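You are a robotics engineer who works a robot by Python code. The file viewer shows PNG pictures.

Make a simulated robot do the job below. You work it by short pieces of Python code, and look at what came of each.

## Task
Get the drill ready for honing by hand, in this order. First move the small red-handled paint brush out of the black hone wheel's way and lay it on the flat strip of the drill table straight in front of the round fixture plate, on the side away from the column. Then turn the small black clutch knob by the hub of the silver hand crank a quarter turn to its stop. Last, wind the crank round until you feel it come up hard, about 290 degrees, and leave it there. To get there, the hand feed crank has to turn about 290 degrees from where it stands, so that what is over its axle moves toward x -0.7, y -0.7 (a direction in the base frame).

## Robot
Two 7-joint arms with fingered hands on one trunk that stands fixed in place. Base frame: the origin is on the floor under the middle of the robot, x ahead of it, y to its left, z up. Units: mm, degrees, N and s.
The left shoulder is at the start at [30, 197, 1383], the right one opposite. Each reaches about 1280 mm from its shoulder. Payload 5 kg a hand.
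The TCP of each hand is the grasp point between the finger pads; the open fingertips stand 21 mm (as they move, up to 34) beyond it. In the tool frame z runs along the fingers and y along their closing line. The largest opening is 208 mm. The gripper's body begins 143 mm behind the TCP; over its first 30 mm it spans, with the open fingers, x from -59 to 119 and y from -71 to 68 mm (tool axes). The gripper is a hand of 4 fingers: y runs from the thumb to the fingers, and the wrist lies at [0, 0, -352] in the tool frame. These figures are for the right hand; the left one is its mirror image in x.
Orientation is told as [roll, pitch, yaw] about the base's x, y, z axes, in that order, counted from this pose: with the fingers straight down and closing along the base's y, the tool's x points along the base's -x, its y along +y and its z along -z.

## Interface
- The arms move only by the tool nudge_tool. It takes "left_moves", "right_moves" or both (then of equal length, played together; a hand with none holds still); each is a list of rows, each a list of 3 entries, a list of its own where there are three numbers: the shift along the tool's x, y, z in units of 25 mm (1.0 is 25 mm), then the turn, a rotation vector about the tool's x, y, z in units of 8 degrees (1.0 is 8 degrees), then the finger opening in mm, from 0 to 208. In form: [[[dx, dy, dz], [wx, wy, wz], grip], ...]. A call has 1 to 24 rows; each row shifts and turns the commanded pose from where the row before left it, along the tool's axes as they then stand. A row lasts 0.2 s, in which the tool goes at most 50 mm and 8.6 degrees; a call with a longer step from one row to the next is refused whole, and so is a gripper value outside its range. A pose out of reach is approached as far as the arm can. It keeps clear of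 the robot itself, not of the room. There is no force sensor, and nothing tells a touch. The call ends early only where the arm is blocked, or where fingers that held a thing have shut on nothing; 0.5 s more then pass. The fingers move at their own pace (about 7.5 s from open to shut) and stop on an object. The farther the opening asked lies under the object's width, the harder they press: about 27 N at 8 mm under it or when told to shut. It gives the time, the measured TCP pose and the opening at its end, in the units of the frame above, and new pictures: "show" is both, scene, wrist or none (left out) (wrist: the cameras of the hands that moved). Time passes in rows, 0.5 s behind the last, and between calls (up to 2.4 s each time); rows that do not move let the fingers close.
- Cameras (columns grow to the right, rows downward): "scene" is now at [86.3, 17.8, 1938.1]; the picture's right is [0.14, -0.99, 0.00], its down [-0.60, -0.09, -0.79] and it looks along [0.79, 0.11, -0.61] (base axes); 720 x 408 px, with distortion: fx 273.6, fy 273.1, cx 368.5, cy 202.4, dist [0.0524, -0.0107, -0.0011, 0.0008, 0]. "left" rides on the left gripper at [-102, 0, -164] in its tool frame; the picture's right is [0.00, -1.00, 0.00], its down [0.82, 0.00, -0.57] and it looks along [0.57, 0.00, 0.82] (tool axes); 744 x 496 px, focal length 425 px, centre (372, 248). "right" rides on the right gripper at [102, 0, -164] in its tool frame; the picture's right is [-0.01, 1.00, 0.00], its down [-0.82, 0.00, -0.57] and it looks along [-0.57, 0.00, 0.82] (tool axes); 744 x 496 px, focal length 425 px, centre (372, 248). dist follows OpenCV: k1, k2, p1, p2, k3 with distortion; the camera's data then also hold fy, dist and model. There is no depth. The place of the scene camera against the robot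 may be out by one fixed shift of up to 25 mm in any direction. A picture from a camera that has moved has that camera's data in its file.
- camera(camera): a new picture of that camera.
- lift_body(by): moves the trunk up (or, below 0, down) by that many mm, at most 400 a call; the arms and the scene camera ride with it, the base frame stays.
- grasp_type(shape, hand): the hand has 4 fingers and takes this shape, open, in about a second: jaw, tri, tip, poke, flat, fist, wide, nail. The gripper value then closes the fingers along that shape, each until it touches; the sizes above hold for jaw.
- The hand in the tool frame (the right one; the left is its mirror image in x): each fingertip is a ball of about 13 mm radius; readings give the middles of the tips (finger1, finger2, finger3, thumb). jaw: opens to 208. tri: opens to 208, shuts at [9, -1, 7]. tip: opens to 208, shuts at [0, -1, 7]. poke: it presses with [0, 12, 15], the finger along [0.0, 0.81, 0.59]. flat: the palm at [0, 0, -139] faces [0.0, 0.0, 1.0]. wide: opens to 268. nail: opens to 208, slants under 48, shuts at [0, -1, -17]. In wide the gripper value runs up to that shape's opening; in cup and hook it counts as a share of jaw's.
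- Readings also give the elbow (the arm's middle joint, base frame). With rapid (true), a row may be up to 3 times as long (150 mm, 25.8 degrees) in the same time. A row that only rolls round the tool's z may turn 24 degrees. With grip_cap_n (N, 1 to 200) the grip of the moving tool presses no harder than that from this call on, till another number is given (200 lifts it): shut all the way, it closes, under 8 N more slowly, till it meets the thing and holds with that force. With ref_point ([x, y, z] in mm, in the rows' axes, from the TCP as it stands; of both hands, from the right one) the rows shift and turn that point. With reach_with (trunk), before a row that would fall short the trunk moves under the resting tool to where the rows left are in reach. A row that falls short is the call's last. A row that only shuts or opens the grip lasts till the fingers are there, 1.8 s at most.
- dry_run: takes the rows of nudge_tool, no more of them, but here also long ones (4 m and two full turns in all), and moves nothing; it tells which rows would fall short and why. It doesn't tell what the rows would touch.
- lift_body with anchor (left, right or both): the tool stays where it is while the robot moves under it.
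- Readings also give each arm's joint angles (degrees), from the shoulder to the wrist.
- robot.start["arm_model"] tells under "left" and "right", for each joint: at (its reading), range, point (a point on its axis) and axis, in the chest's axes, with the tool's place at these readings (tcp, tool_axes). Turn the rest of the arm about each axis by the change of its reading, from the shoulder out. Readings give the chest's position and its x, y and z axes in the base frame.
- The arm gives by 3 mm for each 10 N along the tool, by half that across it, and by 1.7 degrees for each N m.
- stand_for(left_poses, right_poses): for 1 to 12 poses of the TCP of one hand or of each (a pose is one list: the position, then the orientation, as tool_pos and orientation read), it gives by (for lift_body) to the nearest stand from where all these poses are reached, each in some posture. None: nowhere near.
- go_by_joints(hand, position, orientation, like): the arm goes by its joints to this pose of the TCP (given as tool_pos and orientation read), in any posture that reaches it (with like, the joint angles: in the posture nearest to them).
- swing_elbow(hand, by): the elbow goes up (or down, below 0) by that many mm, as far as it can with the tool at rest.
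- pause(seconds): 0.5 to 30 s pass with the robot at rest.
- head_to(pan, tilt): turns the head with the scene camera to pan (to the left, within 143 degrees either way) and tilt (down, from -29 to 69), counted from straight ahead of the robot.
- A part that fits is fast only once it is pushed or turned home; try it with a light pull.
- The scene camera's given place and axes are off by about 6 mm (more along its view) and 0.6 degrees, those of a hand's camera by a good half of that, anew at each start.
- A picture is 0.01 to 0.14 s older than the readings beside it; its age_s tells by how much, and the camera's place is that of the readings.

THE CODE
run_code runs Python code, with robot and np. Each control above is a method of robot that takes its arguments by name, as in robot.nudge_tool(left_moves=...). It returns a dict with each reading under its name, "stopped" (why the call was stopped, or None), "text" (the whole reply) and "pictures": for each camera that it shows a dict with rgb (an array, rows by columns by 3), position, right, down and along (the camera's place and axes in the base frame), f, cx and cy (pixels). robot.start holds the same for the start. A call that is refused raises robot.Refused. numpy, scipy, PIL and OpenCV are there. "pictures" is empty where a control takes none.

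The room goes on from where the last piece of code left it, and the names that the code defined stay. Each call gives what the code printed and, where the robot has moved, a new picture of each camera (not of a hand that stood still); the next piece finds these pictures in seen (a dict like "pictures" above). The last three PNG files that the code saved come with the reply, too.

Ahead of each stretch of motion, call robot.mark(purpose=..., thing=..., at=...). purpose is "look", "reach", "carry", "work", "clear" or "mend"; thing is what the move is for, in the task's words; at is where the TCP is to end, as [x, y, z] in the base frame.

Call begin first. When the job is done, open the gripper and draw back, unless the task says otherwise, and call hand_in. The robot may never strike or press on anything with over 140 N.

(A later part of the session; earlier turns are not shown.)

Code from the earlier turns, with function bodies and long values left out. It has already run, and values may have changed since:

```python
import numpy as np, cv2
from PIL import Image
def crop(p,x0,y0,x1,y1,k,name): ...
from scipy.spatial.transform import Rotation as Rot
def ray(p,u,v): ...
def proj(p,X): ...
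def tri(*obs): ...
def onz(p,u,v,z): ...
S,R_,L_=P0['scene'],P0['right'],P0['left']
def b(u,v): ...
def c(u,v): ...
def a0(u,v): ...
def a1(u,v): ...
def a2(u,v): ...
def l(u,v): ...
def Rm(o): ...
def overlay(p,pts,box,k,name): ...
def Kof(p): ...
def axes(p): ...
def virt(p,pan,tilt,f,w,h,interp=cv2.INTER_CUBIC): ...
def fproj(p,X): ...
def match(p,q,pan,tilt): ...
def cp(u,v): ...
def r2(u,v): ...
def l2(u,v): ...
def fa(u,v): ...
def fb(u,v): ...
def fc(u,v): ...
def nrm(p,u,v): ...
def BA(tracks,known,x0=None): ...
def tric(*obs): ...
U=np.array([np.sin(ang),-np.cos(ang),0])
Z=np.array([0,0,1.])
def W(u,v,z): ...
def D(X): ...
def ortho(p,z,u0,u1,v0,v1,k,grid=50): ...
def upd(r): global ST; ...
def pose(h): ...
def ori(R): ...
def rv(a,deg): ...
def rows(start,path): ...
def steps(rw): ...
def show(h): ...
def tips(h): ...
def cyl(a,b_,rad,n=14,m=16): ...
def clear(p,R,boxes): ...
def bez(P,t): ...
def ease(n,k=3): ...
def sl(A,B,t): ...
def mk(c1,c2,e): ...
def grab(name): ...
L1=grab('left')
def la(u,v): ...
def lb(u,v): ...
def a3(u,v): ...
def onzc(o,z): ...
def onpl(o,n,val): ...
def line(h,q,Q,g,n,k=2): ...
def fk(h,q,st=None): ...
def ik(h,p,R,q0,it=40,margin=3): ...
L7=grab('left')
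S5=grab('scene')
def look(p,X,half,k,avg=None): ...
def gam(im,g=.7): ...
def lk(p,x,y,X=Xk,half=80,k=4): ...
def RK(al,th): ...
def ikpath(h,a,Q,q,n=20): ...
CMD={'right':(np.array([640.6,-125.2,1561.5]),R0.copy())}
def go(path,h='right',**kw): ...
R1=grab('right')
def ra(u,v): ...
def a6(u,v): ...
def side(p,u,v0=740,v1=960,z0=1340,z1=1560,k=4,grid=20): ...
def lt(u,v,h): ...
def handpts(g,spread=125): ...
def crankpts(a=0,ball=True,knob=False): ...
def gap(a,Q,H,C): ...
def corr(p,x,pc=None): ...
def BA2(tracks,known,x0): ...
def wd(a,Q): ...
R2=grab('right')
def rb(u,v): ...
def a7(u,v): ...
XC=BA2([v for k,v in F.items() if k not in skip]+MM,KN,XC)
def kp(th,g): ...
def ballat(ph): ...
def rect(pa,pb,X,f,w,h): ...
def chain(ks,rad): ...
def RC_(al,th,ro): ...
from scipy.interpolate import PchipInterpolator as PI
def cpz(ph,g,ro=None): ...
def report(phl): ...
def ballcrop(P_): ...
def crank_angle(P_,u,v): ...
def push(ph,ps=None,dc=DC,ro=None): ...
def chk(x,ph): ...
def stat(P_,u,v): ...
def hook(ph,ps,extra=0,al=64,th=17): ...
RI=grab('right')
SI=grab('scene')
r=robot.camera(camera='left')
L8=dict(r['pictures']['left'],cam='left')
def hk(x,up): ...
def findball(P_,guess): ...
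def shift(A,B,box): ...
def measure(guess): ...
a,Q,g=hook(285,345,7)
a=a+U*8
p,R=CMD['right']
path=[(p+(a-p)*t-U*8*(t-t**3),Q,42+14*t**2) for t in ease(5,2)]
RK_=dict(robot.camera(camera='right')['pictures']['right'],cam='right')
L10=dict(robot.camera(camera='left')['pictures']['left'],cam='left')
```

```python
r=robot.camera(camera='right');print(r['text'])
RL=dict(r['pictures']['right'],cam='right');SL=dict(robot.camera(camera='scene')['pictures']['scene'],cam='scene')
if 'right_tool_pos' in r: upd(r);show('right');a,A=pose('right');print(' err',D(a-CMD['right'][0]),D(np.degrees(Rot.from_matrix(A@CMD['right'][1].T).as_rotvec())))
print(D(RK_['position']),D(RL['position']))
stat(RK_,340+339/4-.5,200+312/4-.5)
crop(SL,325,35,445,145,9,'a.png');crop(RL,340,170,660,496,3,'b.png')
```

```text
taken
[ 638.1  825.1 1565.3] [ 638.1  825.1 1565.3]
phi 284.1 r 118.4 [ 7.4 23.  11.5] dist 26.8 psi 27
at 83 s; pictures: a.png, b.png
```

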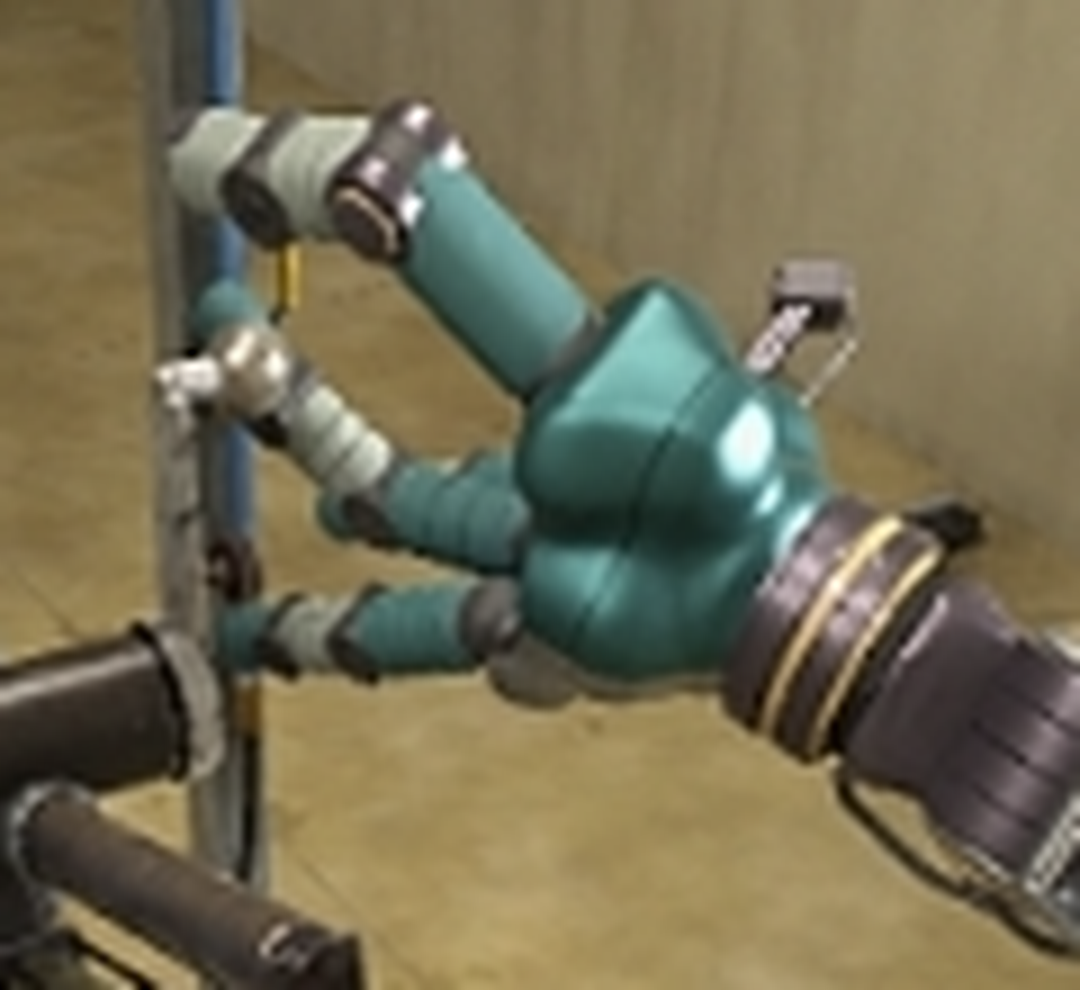

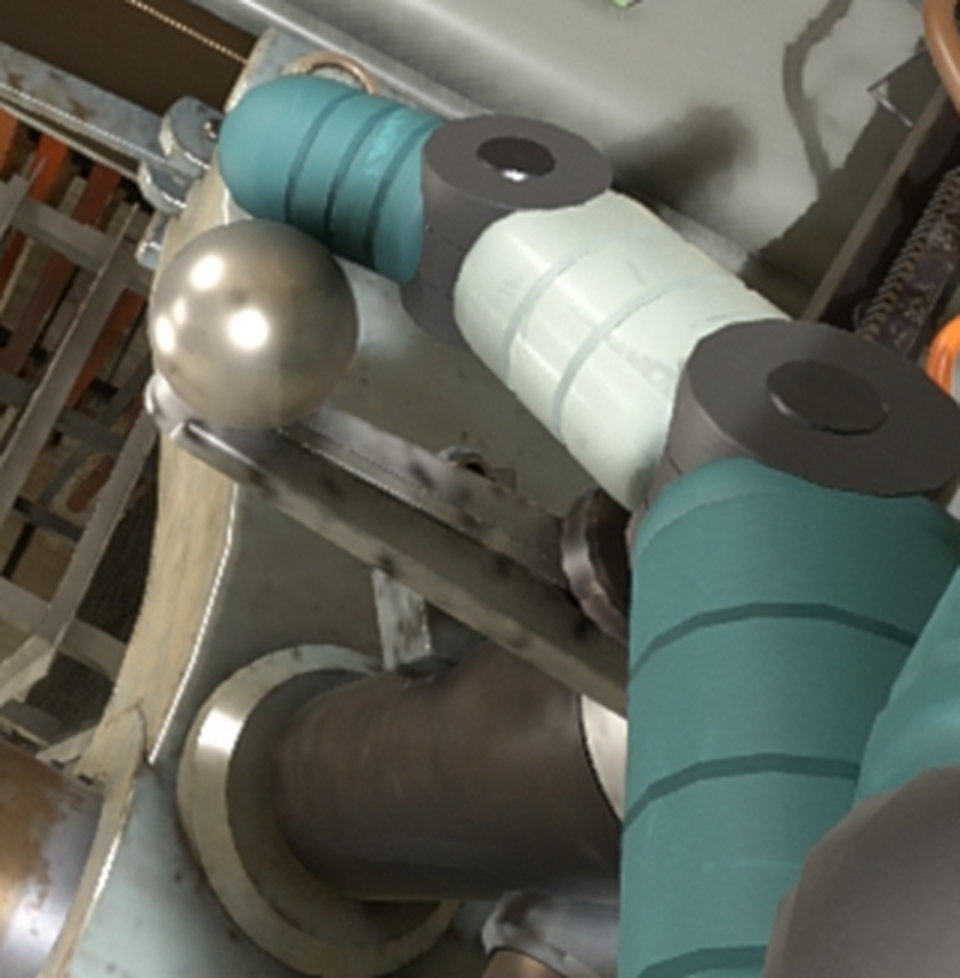

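```python
im=np.vstack([np.hstack([ortho(P_,1085,70,300,750,980,2.2,20) for P_ in (S,R1,R2)]),np.hstack([ortho(SL,918,70,300,750,980,2.2,20),ortho(L10,918,70,300,750,980,2.2,20),ortho(L10,870,70,300,750,980,2.2,20)]),np.hstack([ortho(P_,870,70,300,750,980,2.2,20) for P_ in (S5,L7,R2)])])
Image.fromarray(gam(im,.8)).save('a.png')
crop(L1,250,385,550,496,4,'b.png')
print(D(corr(L1,XC)['position']))
```

```text
[ 203.7  546.5 1068.6]
at 83 s; pictures: a.png, b.png
```

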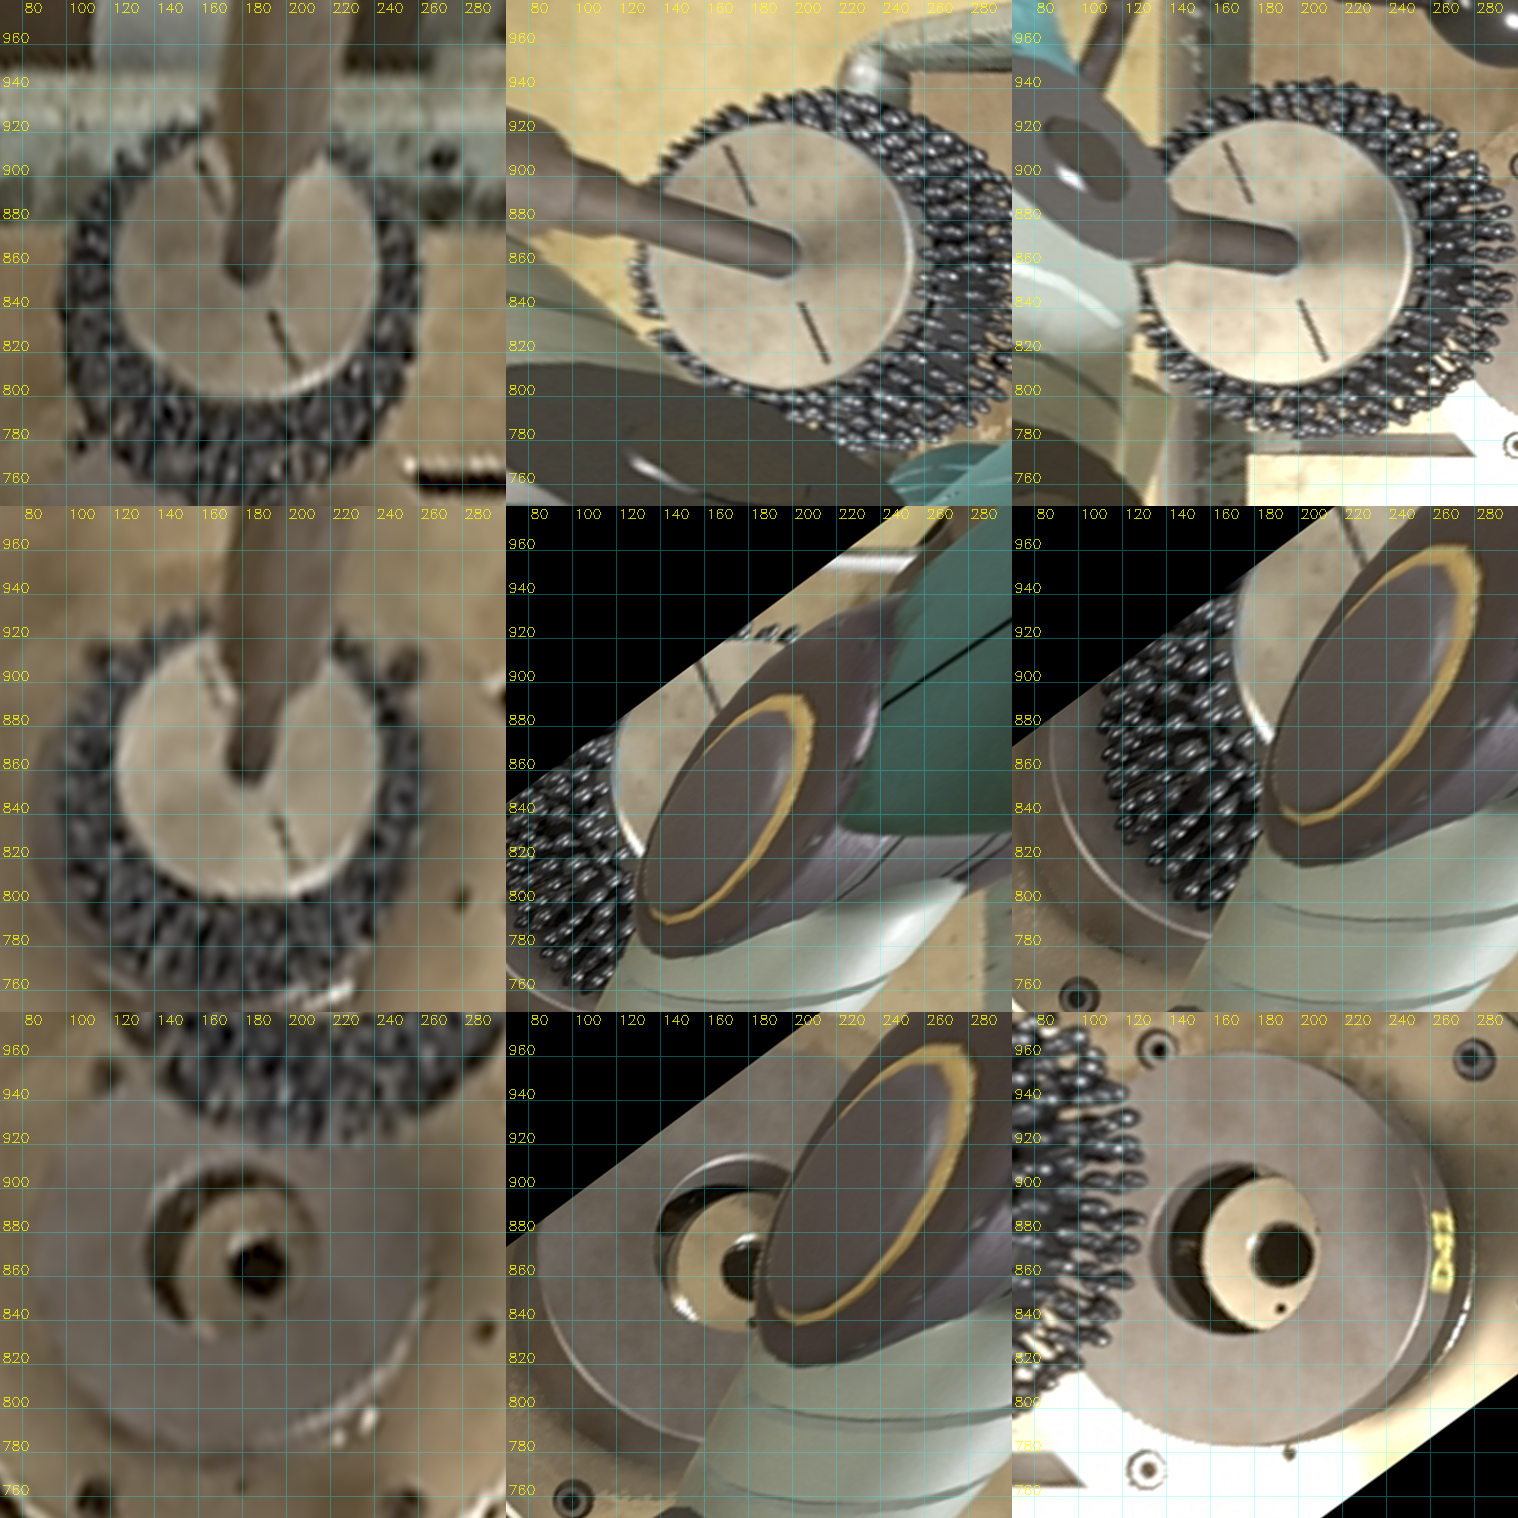

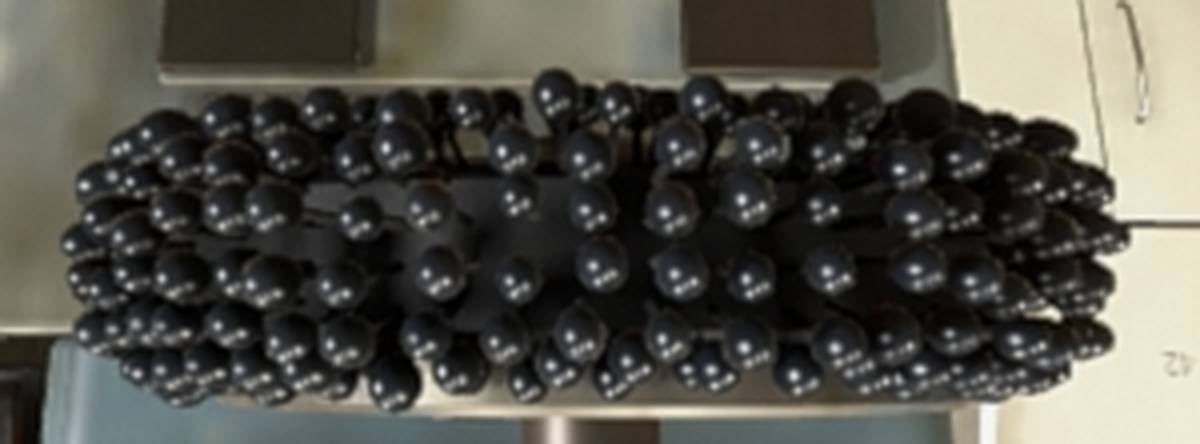

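```python
p,R=CMD['right'];q=W(610,750,1540)
path=[]
for t in ease(16,4):
    al=float(PI([0,.25,.55,1],[64,71,70,58])(t))
    path.append((bez([p,p+W(45,55,35),W(600,920,1570),q],t),RC_(al,17-14*t,16-12*t),min(150,50+200*t)))
for a,Q,g in path: print(D(a),chk((a,Q,min(g,60)),285))
rw=rows(CMD['right'],path);print(steps(rw).max(1));d=robot.dry_run(right_moves=rw);print(d['text'][:120])
if 'every row is in reach' in d['text'] and max(wd(a,Q) for a,Q,g in path)<923:
    robot.mark(purpose="clear",thing="silver hand crank",at=q.tolist())
    go(path)
```

```text
[ 482.7  936.5 1560.2] [285, 894, 28, 30, 59, 30, 12]
[ 488.2  941.8 1563.8] [285, 893, 28, 38, 63, 37, 20]
[ 496.7  947.6 1568.2] [285, 892, 30, 48, 69, 43, 27]
[ 508.7  951.7 1572.4] [285, 892, 36, 58, 76, 50, 35]
[ 521.1  951.5 1574.9] [285, 895, 45, 67, 85, 58, 42]
[ 533.7  947.1 1575.8] [285, 899, 56, 77, 93, 64, 48]
[ 546.1  938.7 1575.3] [285, 900, 68, 84, 102, 70, 53]
[ 558.2  926.1 1573.5] [285, 898, 82, 93, 111, 76, 59]
[ 569.6  909.6 1570.6] [285, 894, 91, 102, 120, 83, 67]
[ 580.2  889.1 1566.6] [285, 889, 104, 113, 128, 94, 78]
[ 589.7  864.8 1561.8] [285, 885, 120, 126, 140, 107, 93]
[ 597.7  836.7 1556.2] [285, 881, 134, 142, 156, 124, 113]
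[ 604.1  804.8 1550. ] [285, 877, 153, 163, 177, 146, 137]
[ 607.6  778.4 1545.1] [285, 873, 171, 181, 181, 165, 158]
[ 609.4  759.7 1541.7] [285, 871, 184, 194, 182, 179, 173]
[ 610.  750. 1540.] [285, 869, 191, 201, 182, 186, 181]
[33.1  3.1]
every row is in reach
right fingertips at the last pose, as now bent (base frame): [[1008.0, 90.0, 1379.0], [964.0, 119.
stopped None t 86.7 pos [ 959.2  112.7 1539. ] D [ 609.1  749.5 1539. ] ori [-92.6, 5.7, 167.3] grip 148.7 
 tips [[36.6, 164.0, -19.6], [-0.1, 88.2, 8.6], [-37.5, 164.4, -18.6], [-0.4, -90.8, 5.9]] 
 q [7.2, 55.4, 19.3, 53.8, 62.3, 64.6, 68.7] elbow [444.4, -317.9, 1591.8] chest [5.2, 1.4, 1381.1]
 err [-0.9 -0.5 -1. ] [ 0.1 -0.1 -0.3]
at 87 s; pictures: scene, right
```

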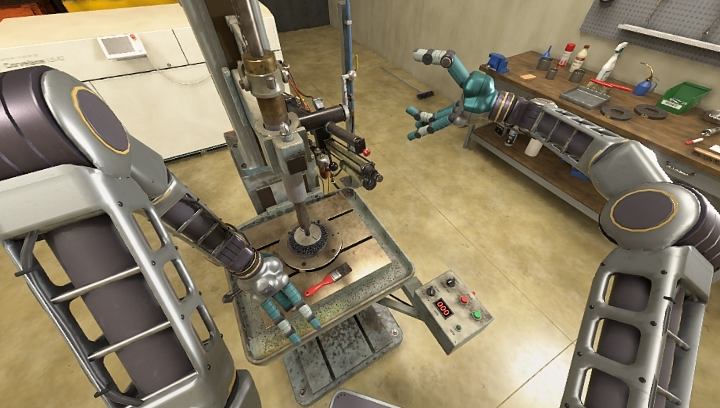

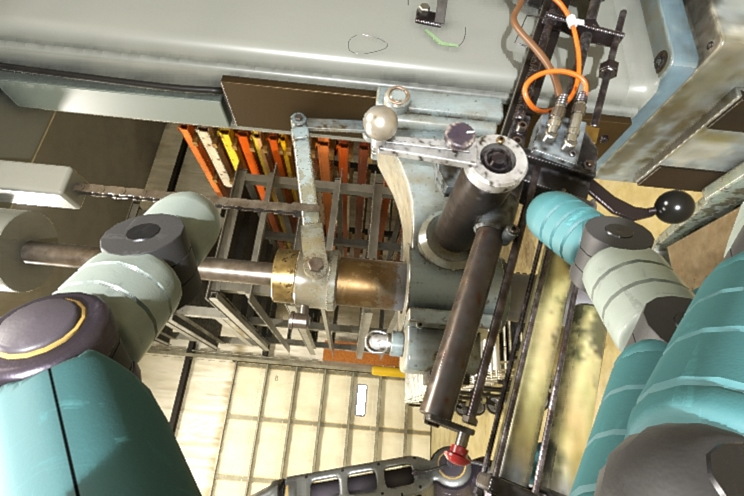

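```python
RM=grab('right');SM=grab('scene');L11=dict(robot.camera(camera='left')['pictures']['left'],cam='left')
print('hone px',shift(L8,L11,(650,232,725,268)),'ref',shift(L8,L11,(560,188,600,216)))
print(crank_angle(RM,380,123))
Image.fromarray(np.hstack([side(RM,u,860,980,1380,1570,5,10) for u in (475,471.5,443.5)])).save('a.png')
A_=np.array(Image.fromarray(S5['rgb']).crop((220,30,500,370)).resize((840,1020),Image.LANCZOS));B_=np.array(Image.fromarray(SM['rgb']).crop((220,30,500,370)).resize((840,1020),Image.LANCZOS))
Image.fromarray(np.hstack([A_,B_])).save('b.png');Image.fromarray(L11['rgb']).save('c.png')
```

```text
hone px [ 0. -1.] ref [ 0.2 -0.8]
(np.float64(284.05561894525033), np.float64(119.277135319071))
at 87 s; pictures: a.png, b.png, c.png
```

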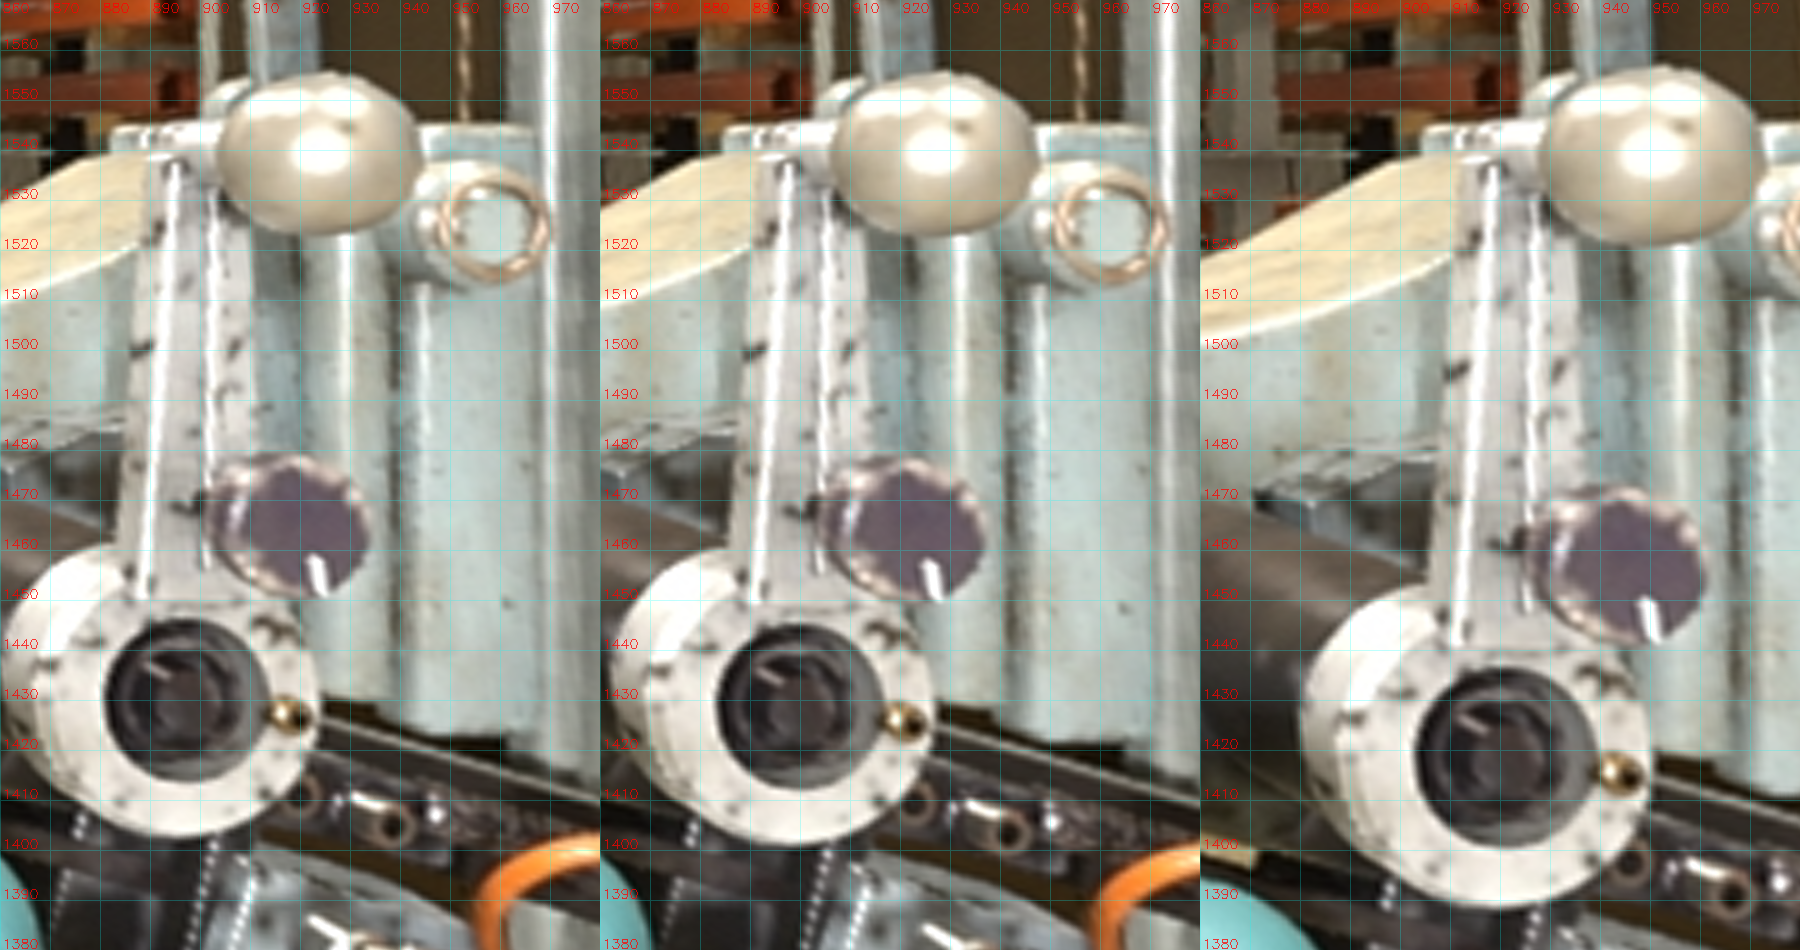

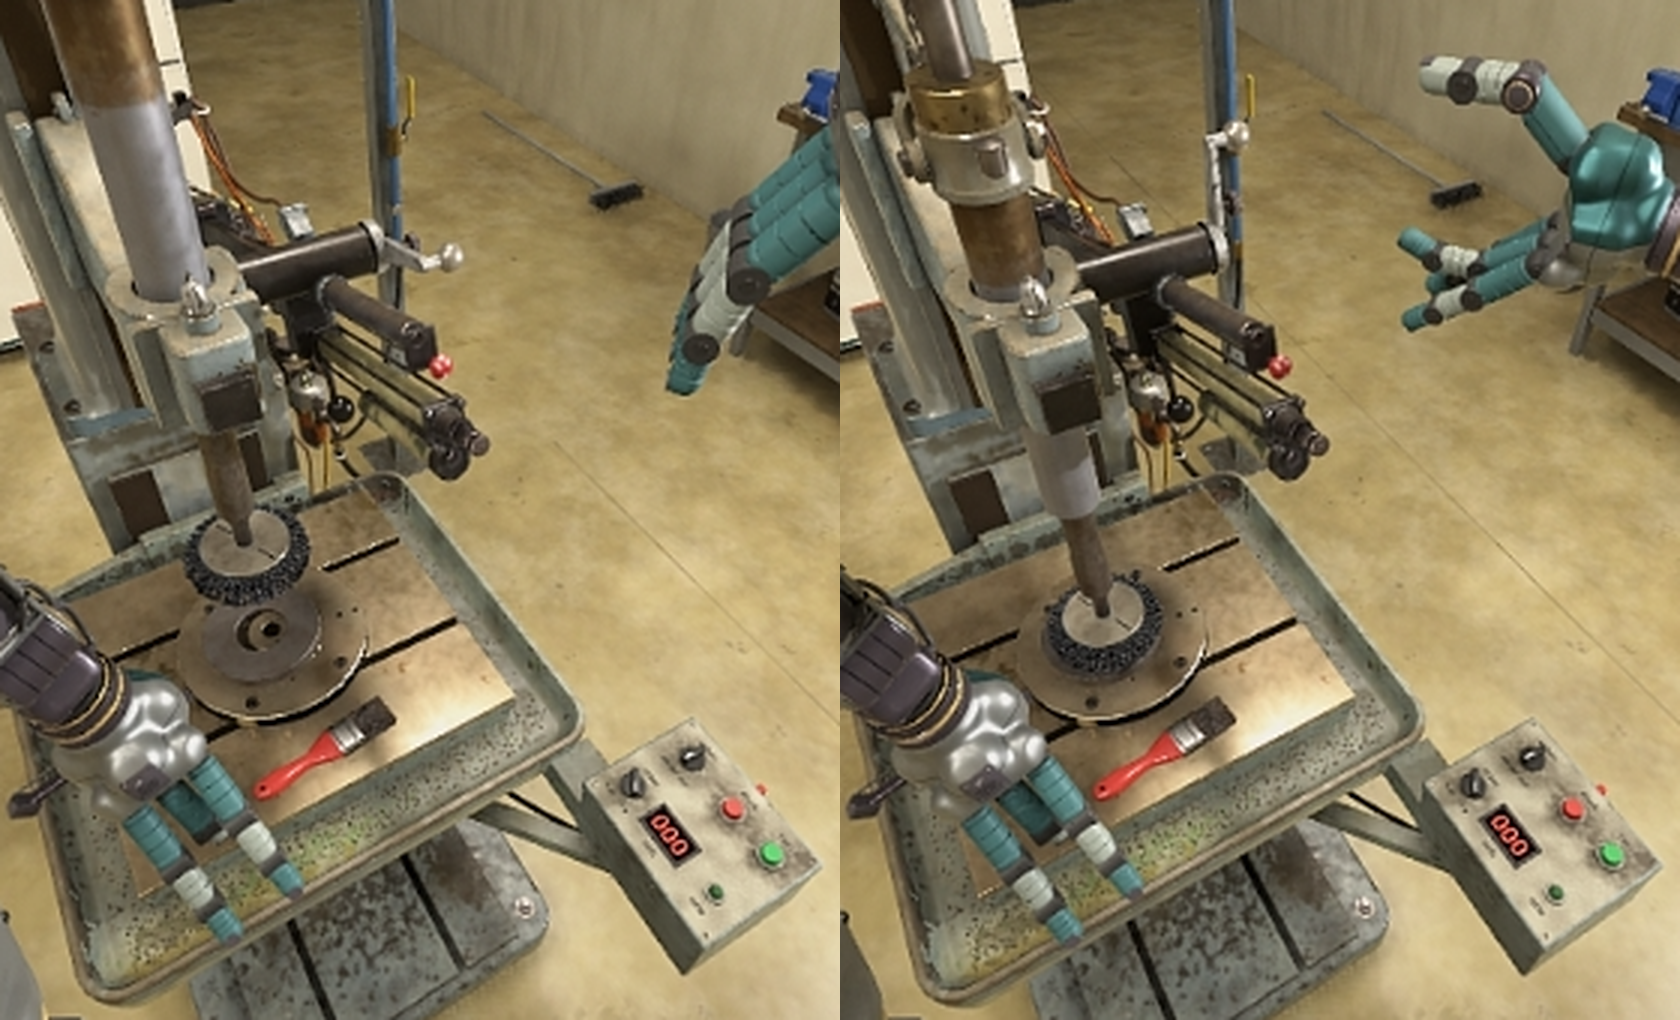

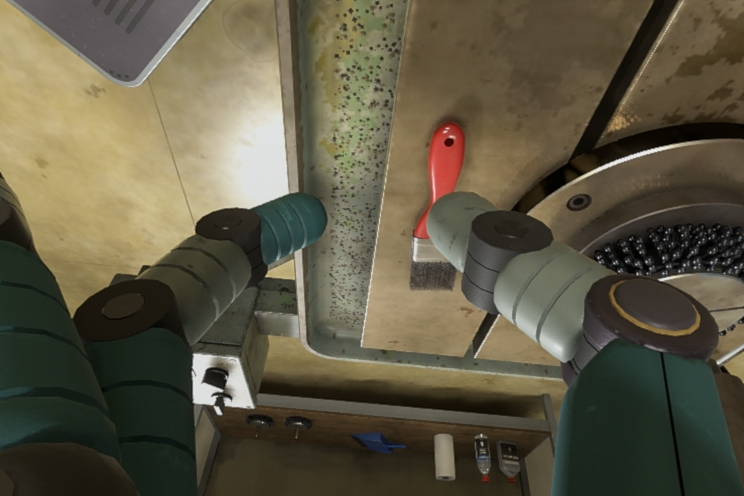

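Request:
hand_in()

```text
Handed in.
```

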